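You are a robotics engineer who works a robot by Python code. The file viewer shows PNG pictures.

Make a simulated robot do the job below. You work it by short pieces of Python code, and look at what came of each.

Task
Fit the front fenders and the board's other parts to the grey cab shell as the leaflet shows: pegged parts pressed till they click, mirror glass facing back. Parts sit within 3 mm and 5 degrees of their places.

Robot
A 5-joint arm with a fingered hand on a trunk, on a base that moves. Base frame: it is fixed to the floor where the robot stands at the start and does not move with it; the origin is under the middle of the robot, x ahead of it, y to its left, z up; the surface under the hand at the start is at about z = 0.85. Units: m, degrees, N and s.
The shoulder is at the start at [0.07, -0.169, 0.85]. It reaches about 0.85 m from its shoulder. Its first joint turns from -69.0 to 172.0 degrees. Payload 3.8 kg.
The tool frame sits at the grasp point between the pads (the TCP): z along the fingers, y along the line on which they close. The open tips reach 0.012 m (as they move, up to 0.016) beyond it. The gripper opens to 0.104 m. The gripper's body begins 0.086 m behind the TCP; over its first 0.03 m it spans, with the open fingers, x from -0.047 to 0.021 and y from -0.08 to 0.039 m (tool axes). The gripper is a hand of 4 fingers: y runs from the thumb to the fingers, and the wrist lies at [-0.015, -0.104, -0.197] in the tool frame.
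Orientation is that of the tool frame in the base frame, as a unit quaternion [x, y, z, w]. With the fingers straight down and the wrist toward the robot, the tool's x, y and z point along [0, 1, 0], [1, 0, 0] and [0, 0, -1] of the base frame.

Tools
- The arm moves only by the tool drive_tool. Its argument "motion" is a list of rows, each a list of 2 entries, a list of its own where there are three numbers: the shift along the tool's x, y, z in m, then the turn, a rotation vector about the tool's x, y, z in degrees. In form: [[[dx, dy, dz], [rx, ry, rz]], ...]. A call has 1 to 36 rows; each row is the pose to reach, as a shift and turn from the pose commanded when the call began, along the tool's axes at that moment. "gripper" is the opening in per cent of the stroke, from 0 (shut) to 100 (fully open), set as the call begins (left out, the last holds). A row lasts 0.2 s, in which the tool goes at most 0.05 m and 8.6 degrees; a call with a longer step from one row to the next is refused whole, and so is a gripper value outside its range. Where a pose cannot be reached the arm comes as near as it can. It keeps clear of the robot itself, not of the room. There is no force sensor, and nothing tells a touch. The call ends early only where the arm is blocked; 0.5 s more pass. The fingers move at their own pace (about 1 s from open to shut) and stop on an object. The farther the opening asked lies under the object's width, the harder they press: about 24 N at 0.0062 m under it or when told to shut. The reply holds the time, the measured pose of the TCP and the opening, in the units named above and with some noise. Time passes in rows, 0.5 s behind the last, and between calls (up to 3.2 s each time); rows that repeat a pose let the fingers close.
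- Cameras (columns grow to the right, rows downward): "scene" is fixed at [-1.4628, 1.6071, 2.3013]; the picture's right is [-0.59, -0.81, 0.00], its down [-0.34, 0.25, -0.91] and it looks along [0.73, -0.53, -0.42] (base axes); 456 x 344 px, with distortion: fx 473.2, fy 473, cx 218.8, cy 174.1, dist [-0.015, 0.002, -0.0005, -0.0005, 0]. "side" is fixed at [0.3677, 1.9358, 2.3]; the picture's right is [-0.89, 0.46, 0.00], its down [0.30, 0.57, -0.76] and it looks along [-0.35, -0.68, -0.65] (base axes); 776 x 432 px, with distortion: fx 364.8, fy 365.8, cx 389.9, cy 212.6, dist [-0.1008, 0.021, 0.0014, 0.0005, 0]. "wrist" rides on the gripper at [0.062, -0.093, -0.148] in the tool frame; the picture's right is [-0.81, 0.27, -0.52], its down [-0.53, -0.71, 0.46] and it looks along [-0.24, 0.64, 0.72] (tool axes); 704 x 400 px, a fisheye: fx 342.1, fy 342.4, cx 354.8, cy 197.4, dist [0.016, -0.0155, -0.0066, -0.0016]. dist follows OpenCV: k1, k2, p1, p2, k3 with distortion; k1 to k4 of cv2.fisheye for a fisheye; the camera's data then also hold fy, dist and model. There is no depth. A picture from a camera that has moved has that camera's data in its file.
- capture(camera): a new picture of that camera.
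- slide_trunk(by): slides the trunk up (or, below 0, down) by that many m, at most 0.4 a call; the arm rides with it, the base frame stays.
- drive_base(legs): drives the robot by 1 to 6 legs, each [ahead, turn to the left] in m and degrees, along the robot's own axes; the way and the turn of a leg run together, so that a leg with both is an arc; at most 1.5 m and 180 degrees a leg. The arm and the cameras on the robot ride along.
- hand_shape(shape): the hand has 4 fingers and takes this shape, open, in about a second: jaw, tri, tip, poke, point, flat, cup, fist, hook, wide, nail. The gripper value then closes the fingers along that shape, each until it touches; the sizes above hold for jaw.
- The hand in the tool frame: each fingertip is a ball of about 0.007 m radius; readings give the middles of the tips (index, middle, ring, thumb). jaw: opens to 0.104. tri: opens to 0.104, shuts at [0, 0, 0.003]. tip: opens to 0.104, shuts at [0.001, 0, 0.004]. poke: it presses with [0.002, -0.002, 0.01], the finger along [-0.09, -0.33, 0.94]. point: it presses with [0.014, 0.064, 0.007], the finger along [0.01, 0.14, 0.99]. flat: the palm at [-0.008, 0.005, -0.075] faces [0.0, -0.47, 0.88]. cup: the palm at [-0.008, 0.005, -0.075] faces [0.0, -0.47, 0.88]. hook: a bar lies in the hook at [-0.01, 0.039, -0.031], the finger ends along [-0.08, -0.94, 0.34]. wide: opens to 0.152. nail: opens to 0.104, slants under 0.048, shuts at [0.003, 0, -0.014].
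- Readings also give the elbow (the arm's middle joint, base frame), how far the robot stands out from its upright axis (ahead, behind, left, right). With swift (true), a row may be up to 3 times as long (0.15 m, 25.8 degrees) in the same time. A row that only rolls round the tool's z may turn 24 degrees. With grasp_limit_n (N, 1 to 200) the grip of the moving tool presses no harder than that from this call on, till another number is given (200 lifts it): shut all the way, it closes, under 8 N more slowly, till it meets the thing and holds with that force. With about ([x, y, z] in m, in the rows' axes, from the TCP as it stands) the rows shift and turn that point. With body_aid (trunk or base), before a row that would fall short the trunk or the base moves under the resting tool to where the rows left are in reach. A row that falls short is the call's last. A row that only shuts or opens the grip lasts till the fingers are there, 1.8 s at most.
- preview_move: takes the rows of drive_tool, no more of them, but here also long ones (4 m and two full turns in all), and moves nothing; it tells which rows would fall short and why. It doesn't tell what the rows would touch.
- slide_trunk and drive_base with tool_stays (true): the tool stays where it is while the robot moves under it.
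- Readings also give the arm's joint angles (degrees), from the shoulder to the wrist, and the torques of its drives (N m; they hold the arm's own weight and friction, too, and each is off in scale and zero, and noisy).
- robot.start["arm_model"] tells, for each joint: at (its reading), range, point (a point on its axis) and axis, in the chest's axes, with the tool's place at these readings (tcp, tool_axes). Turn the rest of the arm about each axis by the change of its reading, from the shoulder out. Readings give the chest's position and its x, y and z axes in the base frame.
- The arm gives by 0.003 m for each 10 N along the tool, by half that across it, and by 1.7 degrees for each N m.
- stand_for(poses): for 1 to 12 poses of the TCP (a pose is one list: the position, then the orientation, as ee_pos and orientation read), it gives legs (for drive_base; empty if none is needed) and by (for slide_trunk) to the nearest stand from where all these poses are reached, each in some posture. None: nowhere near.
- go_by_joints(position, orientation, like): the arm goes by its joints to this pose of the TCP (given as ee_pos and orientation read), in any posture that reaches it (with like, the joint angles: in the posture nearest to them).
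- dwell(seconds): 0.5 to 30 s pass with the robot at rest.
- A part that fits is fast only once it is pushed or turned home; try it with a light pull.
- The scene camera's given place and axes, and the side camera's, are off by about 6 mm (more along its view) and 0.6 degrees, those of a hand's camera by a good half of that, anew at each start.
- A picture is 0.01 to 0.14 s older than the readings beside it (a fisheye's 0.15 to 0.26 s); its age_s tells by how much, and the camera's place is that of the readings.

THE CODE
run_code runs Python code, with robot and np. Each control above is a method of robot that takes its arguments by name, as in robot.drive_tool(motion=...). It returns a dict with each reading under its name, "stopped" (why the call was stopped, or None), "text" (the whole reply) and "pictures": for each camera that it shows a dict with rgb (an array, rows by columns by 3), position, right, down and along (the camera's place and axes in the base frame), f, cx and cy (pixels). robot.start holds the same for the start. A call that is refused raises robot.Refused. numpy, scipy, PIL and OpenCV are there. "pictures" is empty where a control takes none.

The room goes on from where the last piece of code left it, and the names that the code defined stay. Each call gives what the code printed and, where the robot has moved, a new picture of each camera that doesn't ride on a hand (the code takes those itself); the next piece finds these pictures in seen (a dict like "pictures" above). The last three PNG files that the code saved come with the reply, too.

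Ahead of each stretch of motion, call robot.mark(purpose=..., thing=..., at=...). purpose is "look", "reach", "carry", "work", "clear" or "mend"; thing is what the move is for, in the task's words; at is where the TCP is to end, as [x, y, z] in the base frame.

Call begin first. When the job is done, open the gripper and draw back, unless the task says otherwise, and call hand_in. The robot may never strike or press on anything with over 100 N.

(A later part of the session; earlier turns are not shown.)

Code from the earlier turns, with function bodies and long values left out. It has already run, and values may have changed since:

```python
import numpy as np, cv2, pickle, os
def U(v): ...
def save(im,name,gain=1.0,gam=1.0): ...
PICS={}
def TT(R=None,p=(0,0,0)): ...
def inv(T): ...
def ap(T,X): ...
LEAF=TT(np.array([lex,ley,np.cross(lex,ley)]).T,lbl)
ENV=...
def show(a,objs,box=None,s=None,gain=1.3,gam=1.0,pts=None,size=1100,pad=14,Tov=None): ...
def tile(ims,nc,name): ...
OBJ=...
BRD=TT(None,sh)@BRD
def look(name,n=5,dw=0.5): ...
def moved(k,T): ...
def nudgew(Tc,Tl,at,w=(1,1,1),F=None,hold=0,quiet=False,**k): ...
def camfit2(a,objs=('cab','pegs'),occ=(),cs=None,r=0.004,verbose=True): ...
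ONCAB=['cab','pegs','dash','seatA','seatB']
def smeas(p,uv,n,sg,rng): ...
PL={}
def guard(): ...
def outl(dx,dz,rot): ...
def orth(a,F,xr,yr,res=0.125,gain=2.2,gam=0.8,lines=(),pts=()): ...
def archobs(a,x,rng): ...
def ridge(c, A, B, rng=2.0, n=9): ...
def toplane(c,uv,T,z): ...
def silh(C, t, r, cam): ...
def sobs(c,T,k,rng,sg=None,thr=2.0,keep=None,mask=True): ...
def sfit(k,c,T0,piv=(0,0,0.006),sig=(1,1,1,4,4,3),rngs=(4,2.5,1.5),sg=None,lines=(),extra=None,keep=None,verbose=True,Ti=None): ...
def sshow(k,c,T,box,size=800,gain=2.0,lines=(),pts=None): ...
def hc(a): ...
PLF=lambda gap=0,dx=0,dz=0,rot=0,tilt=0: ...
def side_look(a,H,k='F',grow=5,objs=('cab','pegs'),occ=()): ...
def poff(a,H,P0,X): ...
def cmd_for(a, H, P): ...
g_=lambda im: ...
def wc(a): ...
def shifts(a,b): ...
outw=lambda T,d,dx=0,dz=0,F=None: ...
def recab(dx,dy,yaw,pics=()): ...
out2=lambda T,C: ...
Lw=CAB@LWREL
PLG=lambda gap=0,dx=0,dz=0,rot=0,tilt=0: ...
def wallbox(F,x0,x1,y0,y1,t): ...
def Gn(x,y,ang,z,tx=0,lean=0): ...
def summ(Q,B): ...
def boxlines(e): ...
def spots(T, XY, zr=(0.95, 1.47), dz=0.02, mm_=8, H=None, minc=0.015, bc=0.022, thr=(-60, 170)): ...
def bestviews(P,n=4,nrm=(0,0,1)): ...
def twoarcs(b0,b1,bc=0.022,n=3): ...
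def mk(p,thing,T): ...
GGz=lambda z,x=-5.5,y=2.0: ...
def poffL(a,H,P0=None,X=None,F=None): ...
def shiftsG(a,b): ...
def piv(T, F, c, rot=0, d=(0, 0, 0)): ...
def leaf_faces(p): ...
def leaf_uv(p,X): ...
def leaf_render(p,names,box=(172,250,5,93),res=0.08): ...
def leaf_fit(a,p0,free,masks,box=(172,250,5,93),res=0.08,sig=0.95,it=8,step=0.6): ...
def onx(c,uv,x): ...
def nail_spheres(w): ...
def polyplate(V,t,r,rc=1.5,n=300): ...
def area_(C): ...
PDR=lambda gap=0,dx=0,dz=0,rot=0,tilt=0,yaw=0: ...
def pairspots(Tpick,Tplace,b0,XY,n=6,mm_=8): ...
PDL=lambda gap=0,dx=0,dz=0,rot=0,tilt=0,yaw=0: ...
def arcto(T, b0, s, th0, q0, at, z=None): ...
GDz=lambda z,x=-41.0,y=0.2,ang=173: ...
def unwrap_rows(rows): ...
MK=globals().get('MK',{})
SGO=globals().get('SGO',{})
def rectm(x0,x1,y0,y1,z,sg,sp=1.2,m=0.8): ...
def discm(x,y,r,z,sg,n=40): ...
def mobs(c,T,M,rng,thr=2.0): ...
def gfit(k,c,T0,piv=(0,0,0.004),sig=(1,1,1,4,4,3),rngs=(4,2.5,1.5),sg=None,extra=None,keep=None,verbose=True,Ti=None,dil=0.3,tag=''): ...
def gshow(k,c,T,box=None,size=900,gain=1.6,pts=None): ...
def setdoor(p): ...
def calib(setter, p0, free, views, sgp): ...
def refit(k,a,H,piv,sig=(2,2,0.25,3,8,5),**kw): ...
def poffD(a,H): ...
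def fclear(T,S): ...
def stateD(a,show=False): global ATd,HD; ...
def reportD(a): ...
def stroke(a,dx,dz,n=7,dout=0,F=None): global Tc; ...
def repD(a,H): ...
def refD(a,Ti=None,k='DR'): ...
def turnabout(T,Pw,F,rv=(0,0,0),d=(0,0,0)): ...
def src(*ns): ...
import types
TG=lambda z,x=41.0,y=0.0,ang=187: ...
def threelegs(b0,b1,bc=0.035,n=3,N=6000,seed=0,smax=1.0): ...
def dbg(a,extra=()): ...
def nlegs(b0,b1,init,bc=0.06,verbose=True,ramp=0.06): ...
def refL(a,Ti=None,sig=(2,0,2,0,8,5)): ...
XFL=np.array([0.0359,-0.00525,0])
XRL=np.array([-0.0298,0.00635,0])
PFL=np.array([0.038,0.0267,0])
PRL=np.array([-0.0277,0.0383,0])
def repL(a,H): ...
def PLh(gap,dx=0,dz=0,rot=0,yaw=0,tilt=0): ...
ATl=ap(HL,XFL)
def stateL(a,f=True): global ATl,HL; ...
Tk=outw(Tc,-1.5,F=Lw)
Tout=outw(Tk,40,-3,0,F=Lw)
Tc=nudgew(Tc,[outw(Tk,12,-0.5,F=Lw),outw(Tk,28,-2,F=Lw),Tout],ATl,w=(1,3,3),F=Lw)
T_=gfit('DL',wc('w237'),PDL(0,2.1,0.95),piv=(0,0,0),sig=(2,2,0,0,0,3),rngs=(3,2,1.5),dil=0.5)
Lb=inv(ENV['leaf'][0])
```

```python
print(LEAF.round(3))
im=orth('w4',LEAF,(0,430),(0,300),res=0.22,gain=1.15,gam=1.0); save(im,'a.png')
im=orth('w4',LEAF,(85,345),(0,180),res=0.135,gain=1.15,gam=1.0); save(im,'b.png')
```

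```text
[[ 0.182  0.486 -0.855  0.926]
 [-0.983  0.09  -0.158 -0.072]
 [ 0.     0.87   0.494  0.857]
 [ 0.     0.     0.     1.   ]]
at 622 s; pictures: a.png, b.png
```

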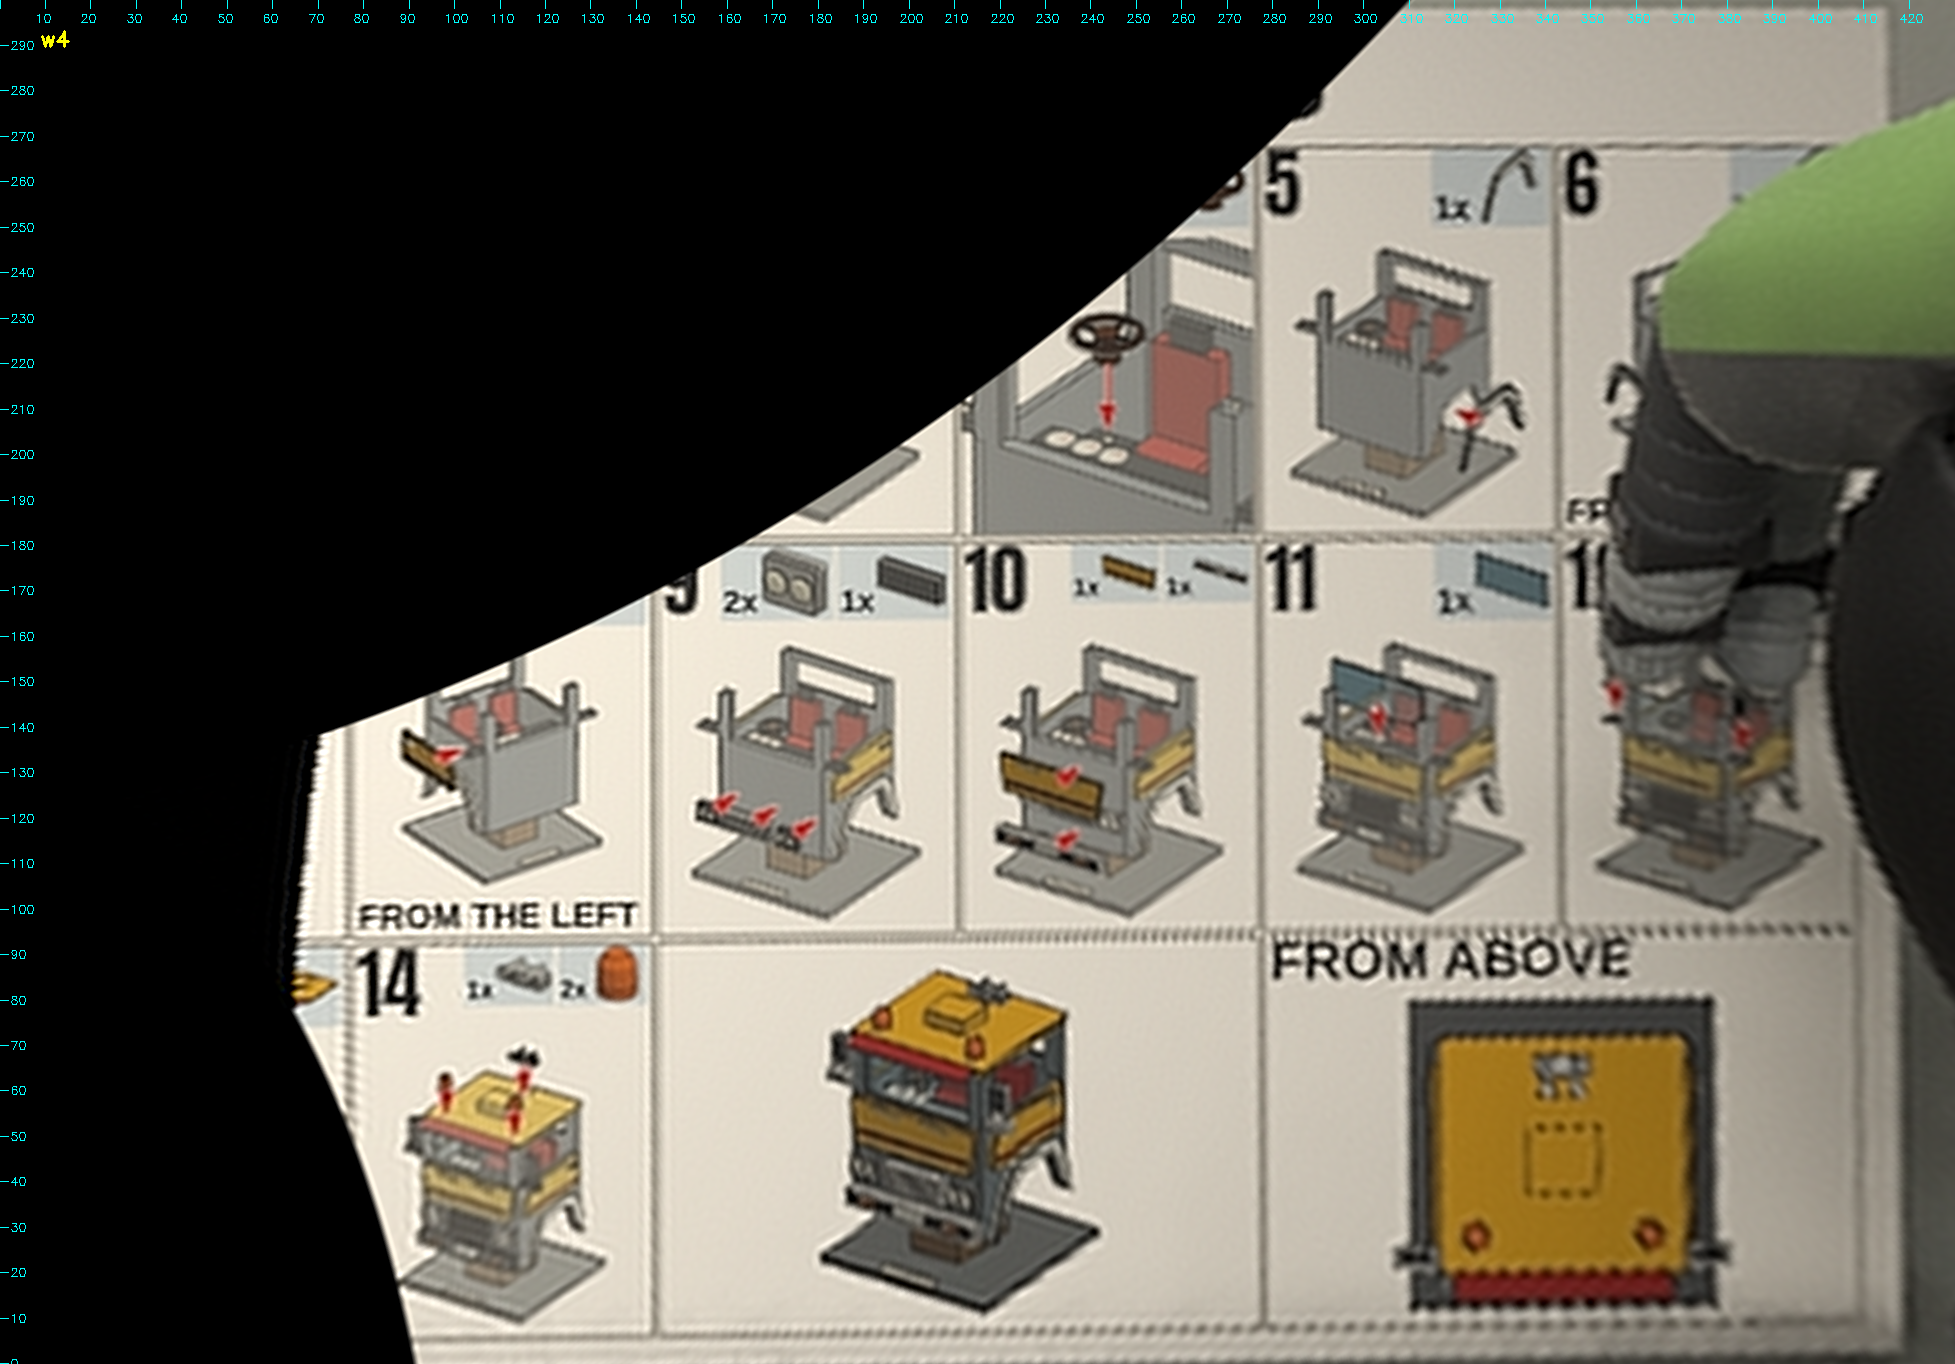

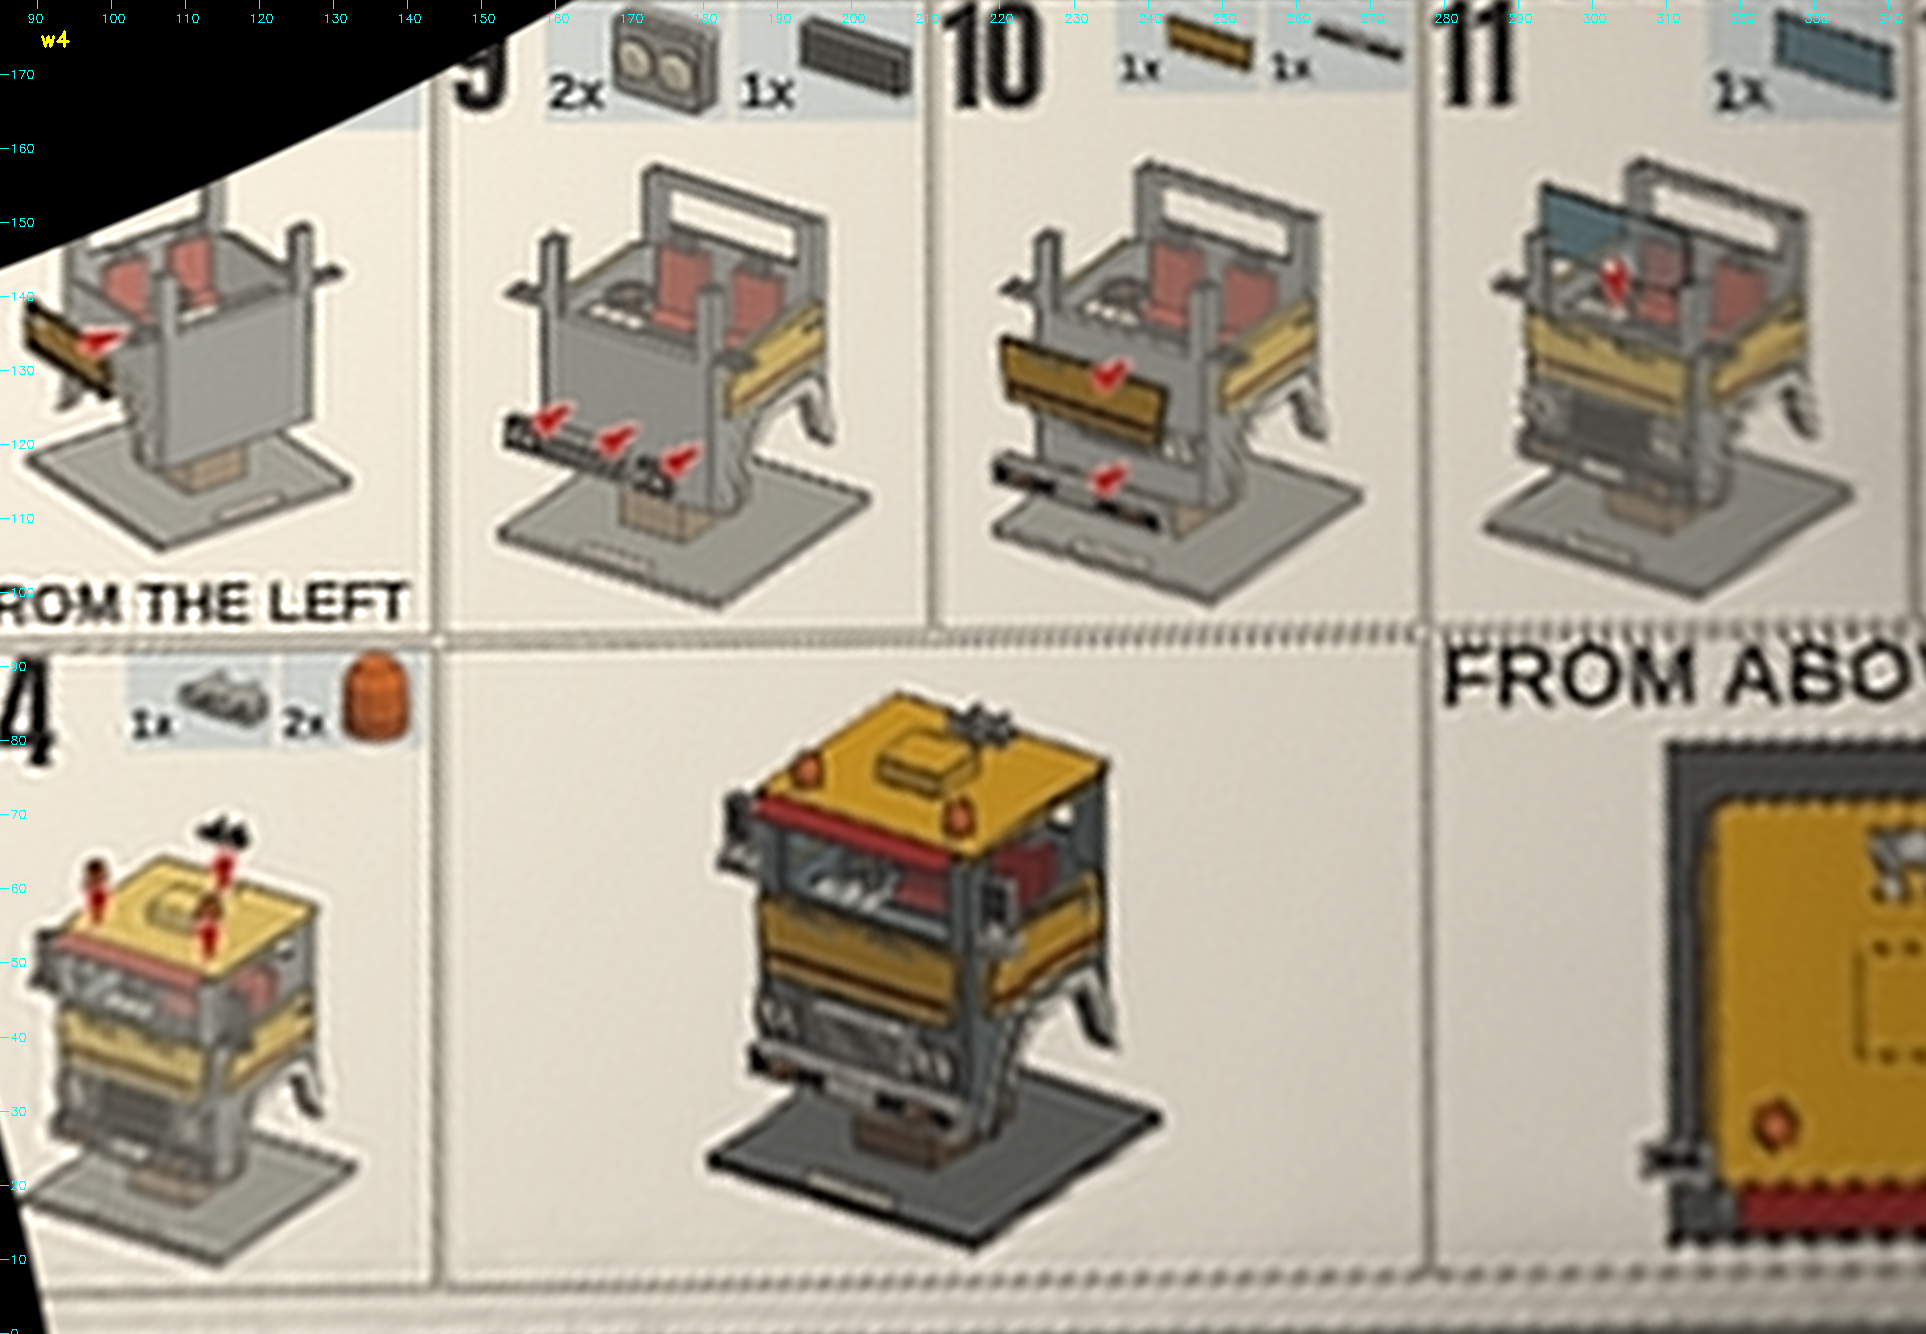

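```python
BV={}
for k in ('hl1','hl2','grille','bumper','panel'):
    BV[k]=bestviews(OBJ[k]['T'][:3,3],10); print(k,[(float(d),a) for d,a in BV[k]])
ims=[]
for k in ('hl1','hl2'):
    for d,a in BV[k][:4]: ims.append(orth(a,OBJ[k]['T']@TT(None,[0,0,0.008]),(-24,24),(-24,24),res=0.1,gain=1.1,gam=1.0))
tile(ims,4,'a.png')
```

```text
hl1 [(0.179, 'w52'), (0.265, 'w51'), (0.399, 'w11'), (0.44, 'w26'), (0.486, 'w70c'), (0.488, 'w70'), (0.611, 'w105'), (0.611, 'w105c'), (0.656, 'w10c'), (0.657, 'w10')]
hl2 [(0.288, 'w176'), (0.291, 'w175'), (0.291, 'w175c'), (0.295, 'w177'), (0.3, 'w178'), (0.3, 'w178c'), (0.314, 'w174'), (0.314, 'w174c'), (0.339, 'w154'), (0.339, 'w155')]
grille [(0.322, 'w150'), (0.322, 'w150c'), (0.322, 'w151'), (0.322, 'w151c'), (0.327, 'w152'), (0.327, 'w153'), (0.33, 'w139'), (0.33, 'w139c'), (0.33, 'w142'), (0.33, 'w142c')]
bumper [(0.198, 'w73'), (0.198, 'w74'), (0.198, 'w75'), (0.199, 'w75c'), (0.225, 'w24'), (0.234, 'w72'), (0.274, 'w23'), (0.299, 'w25'), (0.31, 'w220'), (0.313, 'w221')]
panel [(0.358, 'w11'), (0.359, 'w97'), (0.384, 'w98'), (0.392, 'w89'), (0.392, 'w90'), (0.392, 'w91'), (0.392, 'w92'), (0.392, 'w93'), (0.392, 'w94'), (0.392, 'w95')]
at 622 s; pictures: a.png
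```

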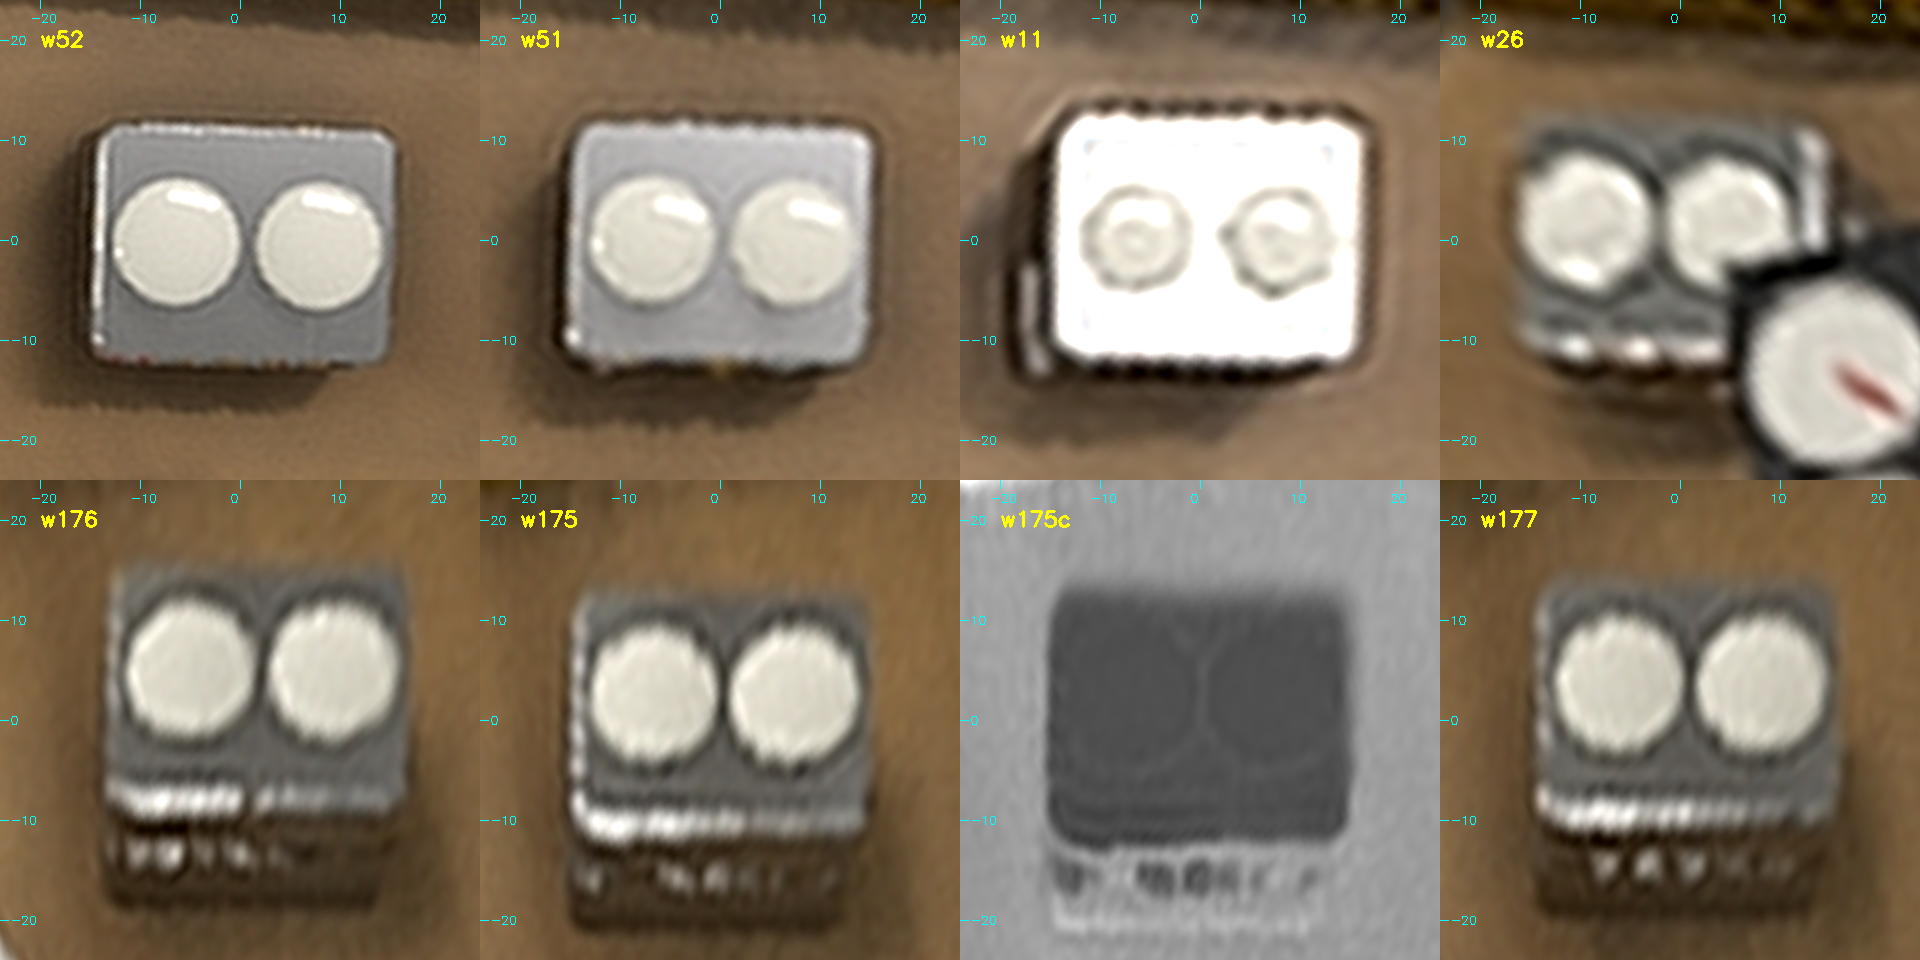

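```python
ims=[orth(a,OBJ['grille']['T']@TT(None,[0,0,0.008]),(-45,45),(-28,28),res=0.14,gain=1.3,gam=0.8) for a in ('w150','w139','w126','w187','w188','w237')]
tile(ims,3,'a.png')
ims=[orth(a,OBJ['bumper']['T']@TT(None,[0,0,0.010]),(-85,85),(-22,22),res=0.18,gain=1.3,gam=0.8) for a in ('w73','w24','w72','w220','w173','w217')]+[orth(a,OBJ['panel']['T']@TT(None,[0,0,0.008]),(-85,85),(-32,32),res=0.18,gain=1.0,gam=1) for a in ('w11','w97')]
ims=[np.pad(i,((0,356-i.shape[0]),(0,0),(0,0))) for i in ims]
tile(ims,2,'b.png')
```

```text
at 622 s; pictures: a.png, b.png
```

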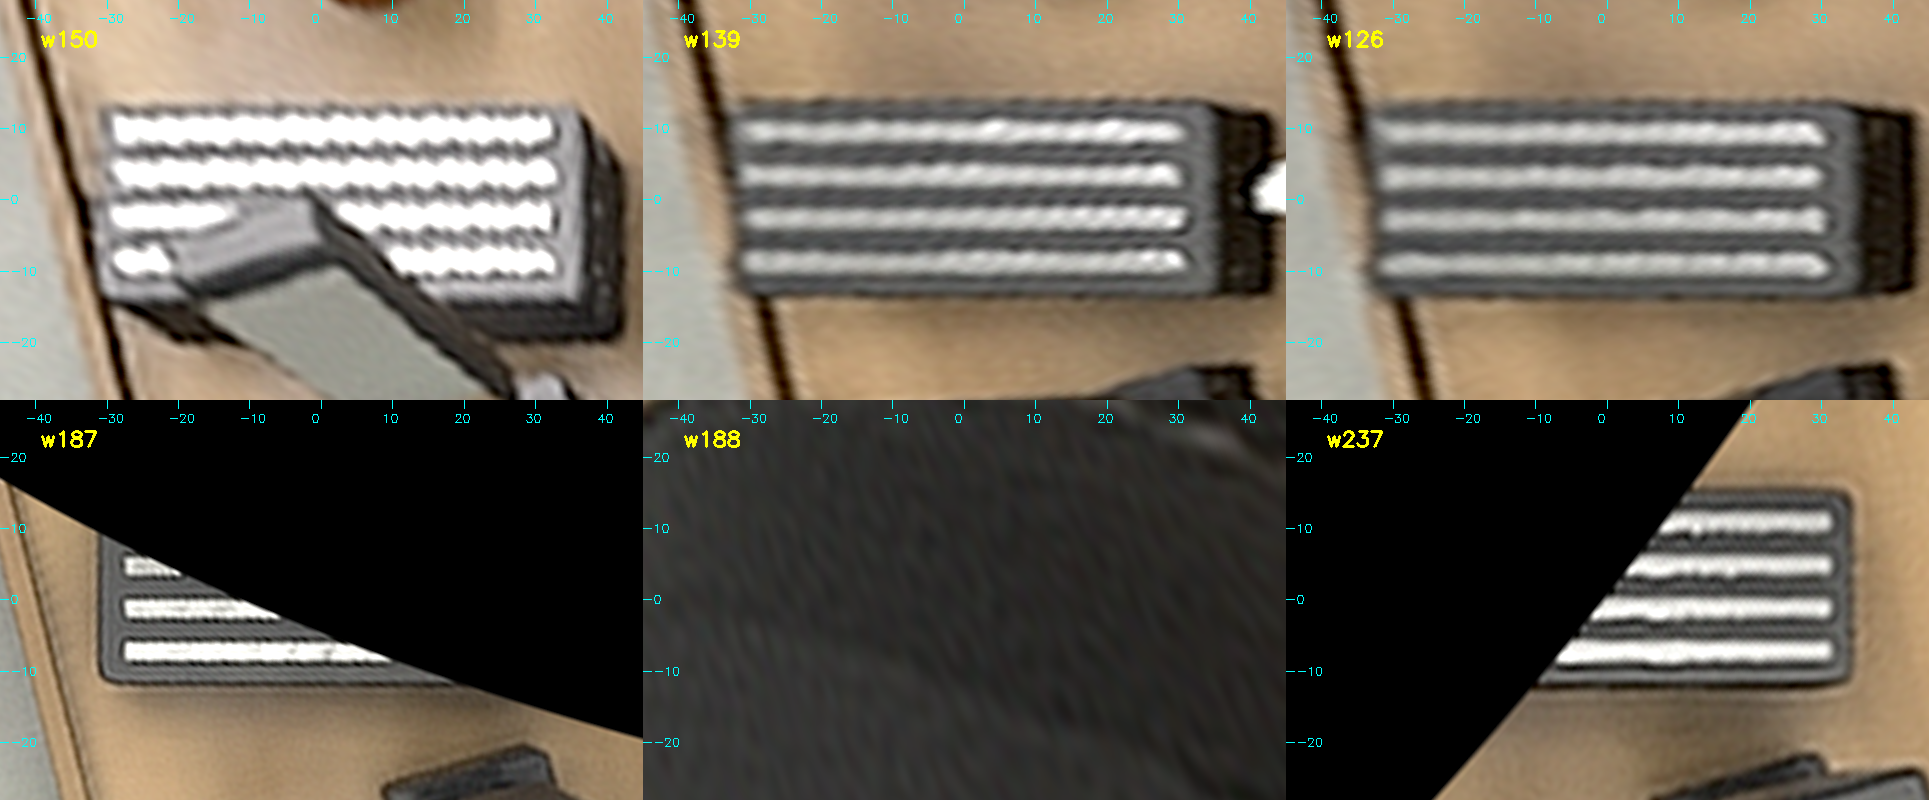

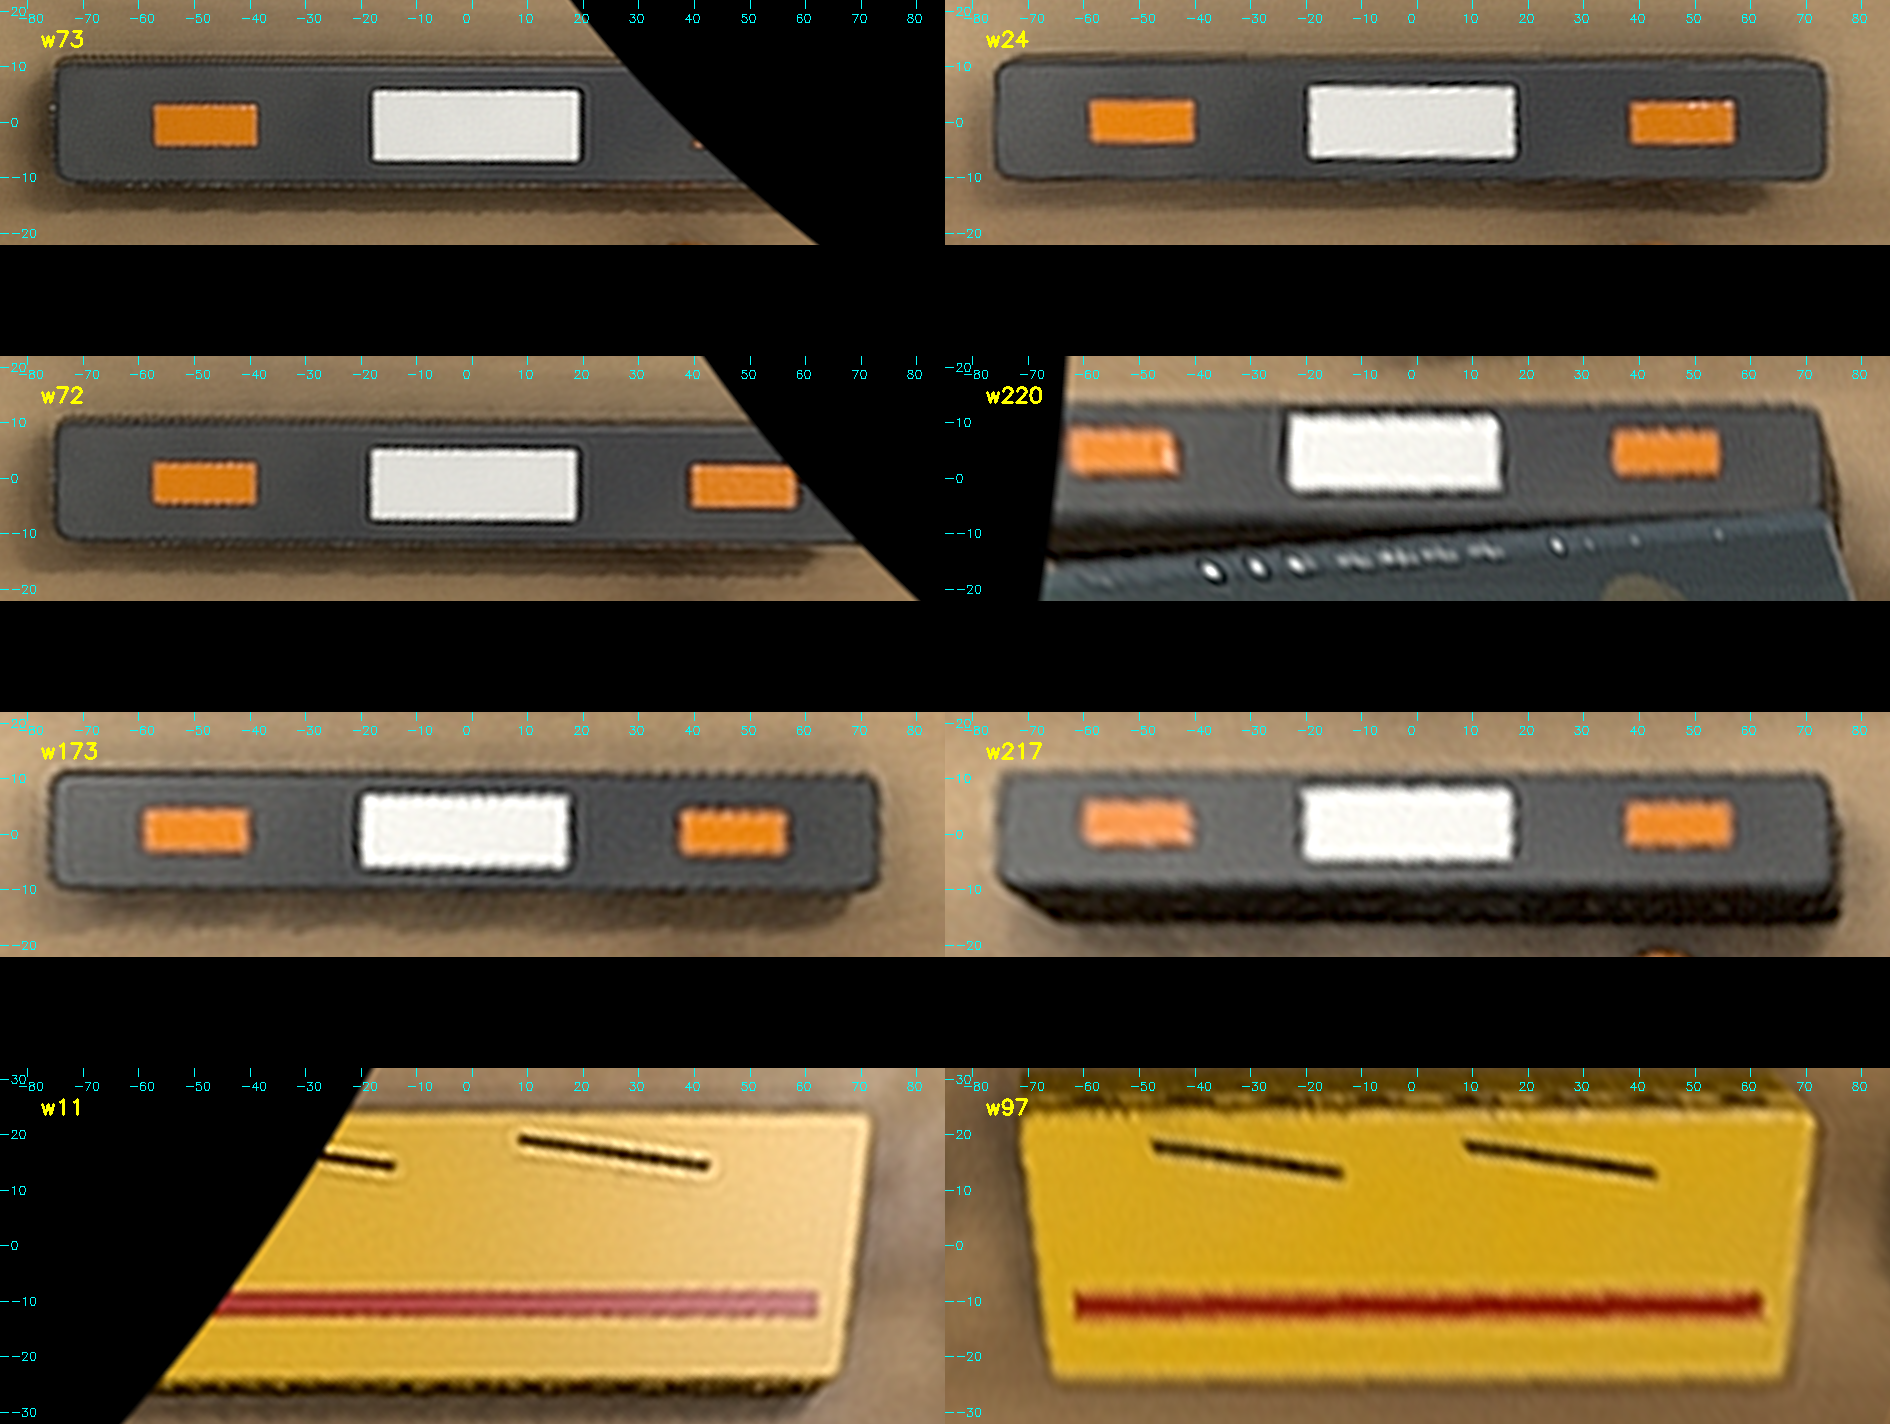

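```python
import dis
print([np.shape(x) if not np.isscalar(x) else x for x in PL['DR']], PL['DR'][3], area_(PL['DR'][0]), area_(PL['DL'][0]))
print(type(MK['DR']),len(MK['DR']),[np.shape(x) for x in MK['DR'][0]], MK['DR'][0][0][:3], MK['DR'][0][1][:3], MK['DR'][0][2] if np.isscalar(MK['DR'][0][2]) else MK['DR'][0][2][:3])
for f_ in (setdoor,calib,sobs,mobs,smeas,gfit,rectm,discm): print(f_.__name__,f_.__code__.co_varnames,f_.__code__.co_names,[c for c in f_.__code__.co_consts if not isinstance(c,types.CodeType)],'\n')
```

```text
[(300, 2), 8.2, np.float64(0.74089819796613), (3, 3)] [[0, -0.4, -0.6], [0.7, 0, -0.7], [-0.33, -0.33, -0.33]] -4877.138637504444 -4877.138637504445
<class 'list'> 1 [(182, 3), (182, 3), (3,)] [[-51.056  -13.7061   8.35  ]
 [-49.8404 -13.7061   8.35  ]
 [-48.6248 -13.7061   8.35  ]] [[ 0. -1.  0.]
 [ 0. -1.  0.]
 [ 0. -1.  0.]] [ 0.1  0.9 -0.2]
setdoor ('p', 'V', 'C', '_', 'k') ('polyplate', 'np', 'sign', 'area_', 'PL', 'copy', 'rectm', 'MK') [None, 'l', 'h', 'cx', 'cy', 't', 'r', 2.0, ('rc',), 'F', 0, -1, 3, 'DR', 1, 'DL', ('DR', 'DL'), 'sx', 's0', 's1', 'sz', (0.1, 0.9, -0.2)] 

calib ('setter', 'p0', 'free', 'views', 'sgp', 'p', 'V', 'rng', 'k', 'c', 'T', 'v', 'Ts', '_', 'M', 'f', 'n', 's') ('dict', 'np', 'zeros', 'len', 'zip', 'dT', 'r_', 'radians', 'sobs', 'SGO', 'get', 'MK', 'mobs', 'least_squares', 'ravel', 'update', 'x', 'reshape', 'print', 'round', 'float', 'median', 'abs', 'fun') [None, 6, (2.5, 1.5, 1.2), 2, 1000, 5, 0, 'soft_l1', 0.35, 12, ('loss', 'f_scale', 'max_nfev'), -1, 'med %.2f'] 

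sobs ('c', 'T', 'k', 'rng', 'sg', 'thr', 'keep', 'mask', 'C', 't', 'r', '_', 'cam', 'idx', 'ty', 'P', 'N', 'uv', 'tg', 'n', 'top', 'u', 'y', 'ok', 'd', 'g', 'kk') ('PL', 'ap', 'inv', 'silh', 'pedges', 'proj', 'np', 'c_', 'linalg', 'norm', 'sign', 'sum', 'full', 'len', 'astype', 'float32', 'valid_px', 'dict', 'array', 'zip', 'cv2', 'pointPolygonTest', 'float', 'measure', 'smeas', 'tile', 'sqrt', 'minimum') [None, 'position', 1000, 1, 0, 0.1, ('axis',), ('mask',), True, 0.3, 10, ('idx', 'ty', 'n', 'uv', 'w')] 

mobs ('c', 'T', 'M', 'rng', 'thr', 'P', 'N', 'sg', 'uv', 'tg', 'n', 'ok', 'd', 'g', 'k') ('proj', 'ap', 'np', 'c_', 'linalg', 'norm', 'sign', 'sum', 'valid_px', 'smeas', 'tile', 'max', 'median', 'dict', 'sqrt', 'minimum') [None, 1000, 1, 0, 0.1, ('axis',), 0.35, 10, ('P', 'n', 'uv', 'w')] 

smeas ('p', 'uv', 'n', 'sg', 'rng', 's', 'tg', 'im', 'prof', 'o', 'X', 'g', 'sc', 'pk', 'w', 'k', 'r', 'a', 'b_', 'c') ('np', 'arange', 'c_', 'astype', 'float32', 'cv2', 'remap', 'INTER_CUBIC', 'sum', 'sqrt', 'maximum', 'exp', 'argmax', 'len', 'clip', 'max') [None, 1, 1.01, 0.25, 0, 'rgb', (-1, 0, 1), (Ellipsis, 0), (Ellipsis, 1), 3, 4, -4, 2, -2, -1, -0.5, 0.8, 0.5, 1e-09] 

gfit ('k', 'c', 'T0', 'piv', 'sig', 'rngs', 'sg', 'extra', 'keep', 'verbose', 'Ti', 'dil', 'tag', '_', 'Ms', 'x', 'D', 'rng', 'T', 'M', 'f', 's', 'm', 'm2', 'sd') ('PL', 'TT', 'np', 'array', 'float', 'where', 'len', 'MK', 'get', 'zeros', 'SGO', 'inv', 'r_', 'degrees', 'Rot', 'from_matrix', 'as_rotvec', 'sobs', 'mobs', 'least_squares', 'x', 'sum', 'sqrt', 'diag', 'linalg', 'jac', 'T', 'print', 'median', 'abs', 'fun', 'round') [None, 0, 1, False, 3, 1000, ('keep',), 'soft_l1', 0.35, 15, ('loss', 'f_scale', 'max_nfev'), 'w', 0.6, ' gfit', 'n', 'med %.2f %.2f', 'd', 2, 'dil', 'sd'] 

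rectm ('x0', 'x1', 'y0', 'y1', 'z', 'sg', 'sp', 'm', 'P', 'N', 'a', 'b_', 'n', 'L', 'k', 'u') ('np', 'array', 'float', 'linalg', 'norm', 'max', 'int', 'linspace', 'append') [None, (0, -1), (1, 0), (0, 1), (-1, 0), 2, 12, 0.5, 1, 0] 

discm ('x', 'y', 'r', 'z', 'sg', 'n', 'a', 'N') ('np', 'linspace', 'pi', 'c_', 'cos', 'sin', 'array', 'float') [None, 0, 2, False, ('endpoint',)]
at 622 s; pictures: none, as the robot has not moved
```

```python
F8=BRD@TT(None,[0,0,0.008])
ims=[orth(a,F8,(70,170),(290,390),res=0.2,gain=1.3,gam=0.9) for a in ('w52','w51','w11','w217')]
ims+=[orth(a,F8,(205,305),(100,200),res=0.2,gain=1.3,gam=0.9) for a in ('w176','w154','w217','w173')]
ims+=[orth(a,F8,(0,100),(5,105),res=0.2,gain=1.3,gam=0.9) for a in ('w139','w150','w187','w237')]
tile(ims,4,'a.png')
```

```text
at 622 s; pictures: a.png
```

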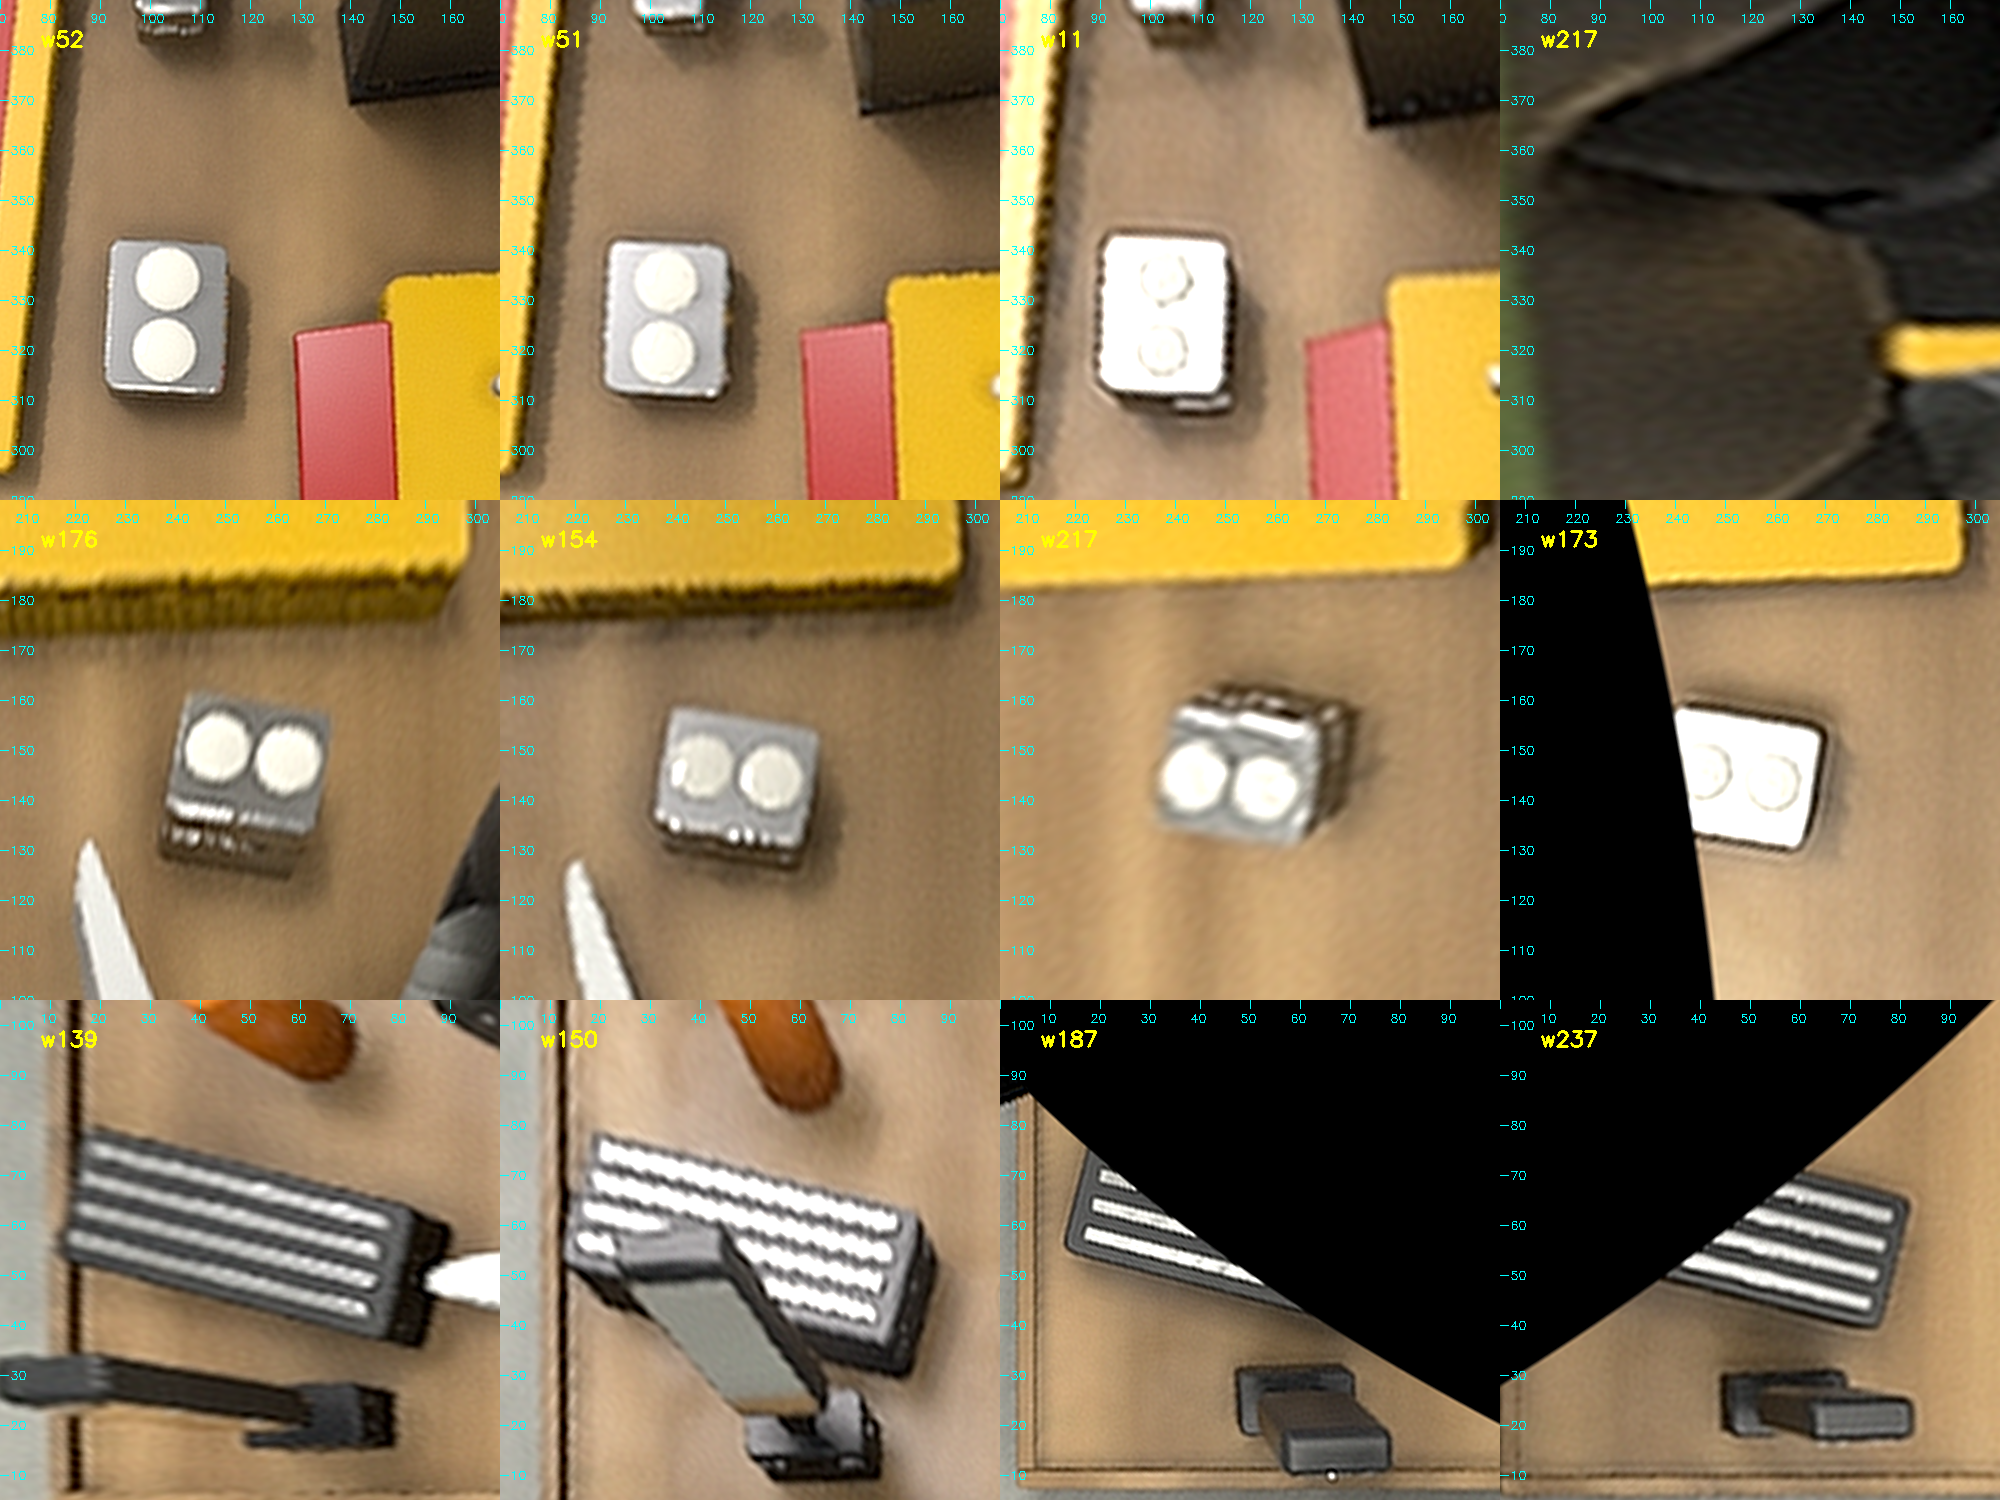

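```python
def mkplate(V,t,r,rc,n=200):
    C,t,r=polyplate(V,t,r,rc=rc,n=n)
    if np.sign(area_(C))!=np.sign(area_(PL['DR'][0])): C=C[::-1].copy()
    return (C,t,r,PL['DR'][3])
def cat(*Ms): return (np.concatenate([m[0] for m in Ms]),np.concatenate([m[1] for m in Ms]),Ms[0][2])
WD=(-0.58,-0.58,-0.58)
rectV=lambda l,h:[(-l,-h),(l,-h),(l,h),(-l,h)]
def setHL(p): PL['HL']=mkplate(rectV(p['l'],p['h']),p['t'],1.0,2.2,120); MK['HL']=[cat(discm(-p['x'],0,p['r'],p['t']+p['z'],WD,28),discm(p['x'],0,p['r'],p['t']+p['z'],WD,28))]
def setGR(p): PL['GR']=mkplate(rectV(p['l'],p['h']),p['t'],0.8,2.0,160); MK['GR']=[cat(*[rectm(-p['x'],p['x'],y*p['s']-p['w'],y*p['s']+p['w'],p['t']+p['z'],WD,sp=2.0) for y in (-1.5,-0.5,0.5,1.5)])]
def setBU(p): PL['BU']=mkplate(rectV(p['l'],p['h']),p['t'],1.0,2.5,240); MK['BU']=[rectm(-p['x'],p['x'],-p['y'],p['y'],p['t']+p['z'],WD),cat(rectm(p['a'],p['b'],-p['c'],p['c'],p['t']+p['z'],(-0.92,-0.35,0.15)),rectm(-p['b'],-p['a'],-p['c'],p['c'],p['t']+p['z'],(-0.92,-0.35,0.15)))]
def setPA(p): PL['PA']=mkplate([(-p['l0'],-p['h']),(p['l0'],-p['h']),(p['l1'],p['h']),(-p['l1'],p['h'])],p['t'],0.74,2.0,300); MK['PA']=[rectm(-p['x'],p['x'],p['s0'],p['s1'],p['t']+0.15,(0.1,0.9,-0.2))]
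pHL=dict(l=15.0,h=12.0,t=8.2,x=7.2,r=6.1,z=1.0); pGR=dict(l=33.0,h=13.4,t=8.2,x=30.0,s=6.0,w=1.3,z=0.8); pBU=dict(l=74.8,h=11.0,t=10.0,x=18.7,y=6.4,z=0.4,a=39.5,b=58.0,c=3.7); pPA=dict(l0=65.8,l1=71.9,h=23.9,t=8.2,x=61.5,s0=-12.8,s1=-8.3)
setHL(pHL); setGR(pGR); setBU(pBU); setPA(pPA); SGO.update(HL=None,GR=None,BU=None,PA=SGO['DR'])
def boardfit(k,obj,views,T0_=None,show_=True,size=480):
    T0_=OBJ[obj]['T'] if T0_ is None else T0_; out=[]; ims=[]
    for a in views:
        try:
            T_=gfit(k,wc(a),T0_,piv=(0,0,0.004),sig=(3,3,0,0,0,3),rngs=(4,3,2,1.5),tag=a); out.append((k,wc(a),T_)); 
            if show_: ims.append(gshow(k,wc(a),T_,size=size,gain=1.2))
        except Exception as e: print(a,e)
    return out,ims
def tilep(ims,nc,name):
    h=max(i.shape[0] for i in ims); w=max(i.shape[1] for i in ims); tile([np.pad(i,((0,h-i.shape[0]),(0,w-i.shape[1]),(0,0))) for i in ims],nc,name)
v1,i1=boardfit('HL','hl1',['w52','w51','w26']); v2,i2=boardfit('HL','hl2',['w176','w175','w154','w217','w174'])
tilep(i1+i2,4,'a.png')
```

```text
gfit w52 n 114 56 med 0.28 0.16 d [ 0.29 -0.45 -1.54] dil [-0.12  0.1 ] sd [0.06 0.04 0.29]
 gfit w51 n 120 53 med 0.19 0.32 d [ 0.31  0.08 -1.38] dil [-0.77 -0.03] sd [0.07 0.06 0.4 ]
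 gfit w26 n 95 53 med 0.26 0.17 d [-1.05  0.48 -1.32] dil [ 0.12 -0.02] sd [0.14 0.14 0.93]
 gfit w176 n 119 56 med 0.29 0.22 d [ 1.92  3.06 -1.56] dil [0.47 0.17] sd [0.08 0.09 0.62]
 gfit w175 n 120 56 med 0.33 0.28 d [ 0.21  0.62 -1.13] dil [0.27 0.17] sd [0.09 0.1  0.66]
 gfit w154 n 120 56 med 0.23 0.12 d [-0.51 -0.23  0.14] dil [ 0.07 -0.14] sd [0.09 0.08 0.55]
 gfit w217 n 118 56 med 0.25 0.35 d [-0.11 -0.52 -0.  ] dil [ 0.28 -0.11] sd [0.14 0.12 0.79]
 gfit w174 n 119 56 med 0.33 0.26 d [ 1.04  0.6  -0.71] dil [0.58 0.21] sd [0.08 0.11 0.66]
at 622 s; pictures: a.png
```

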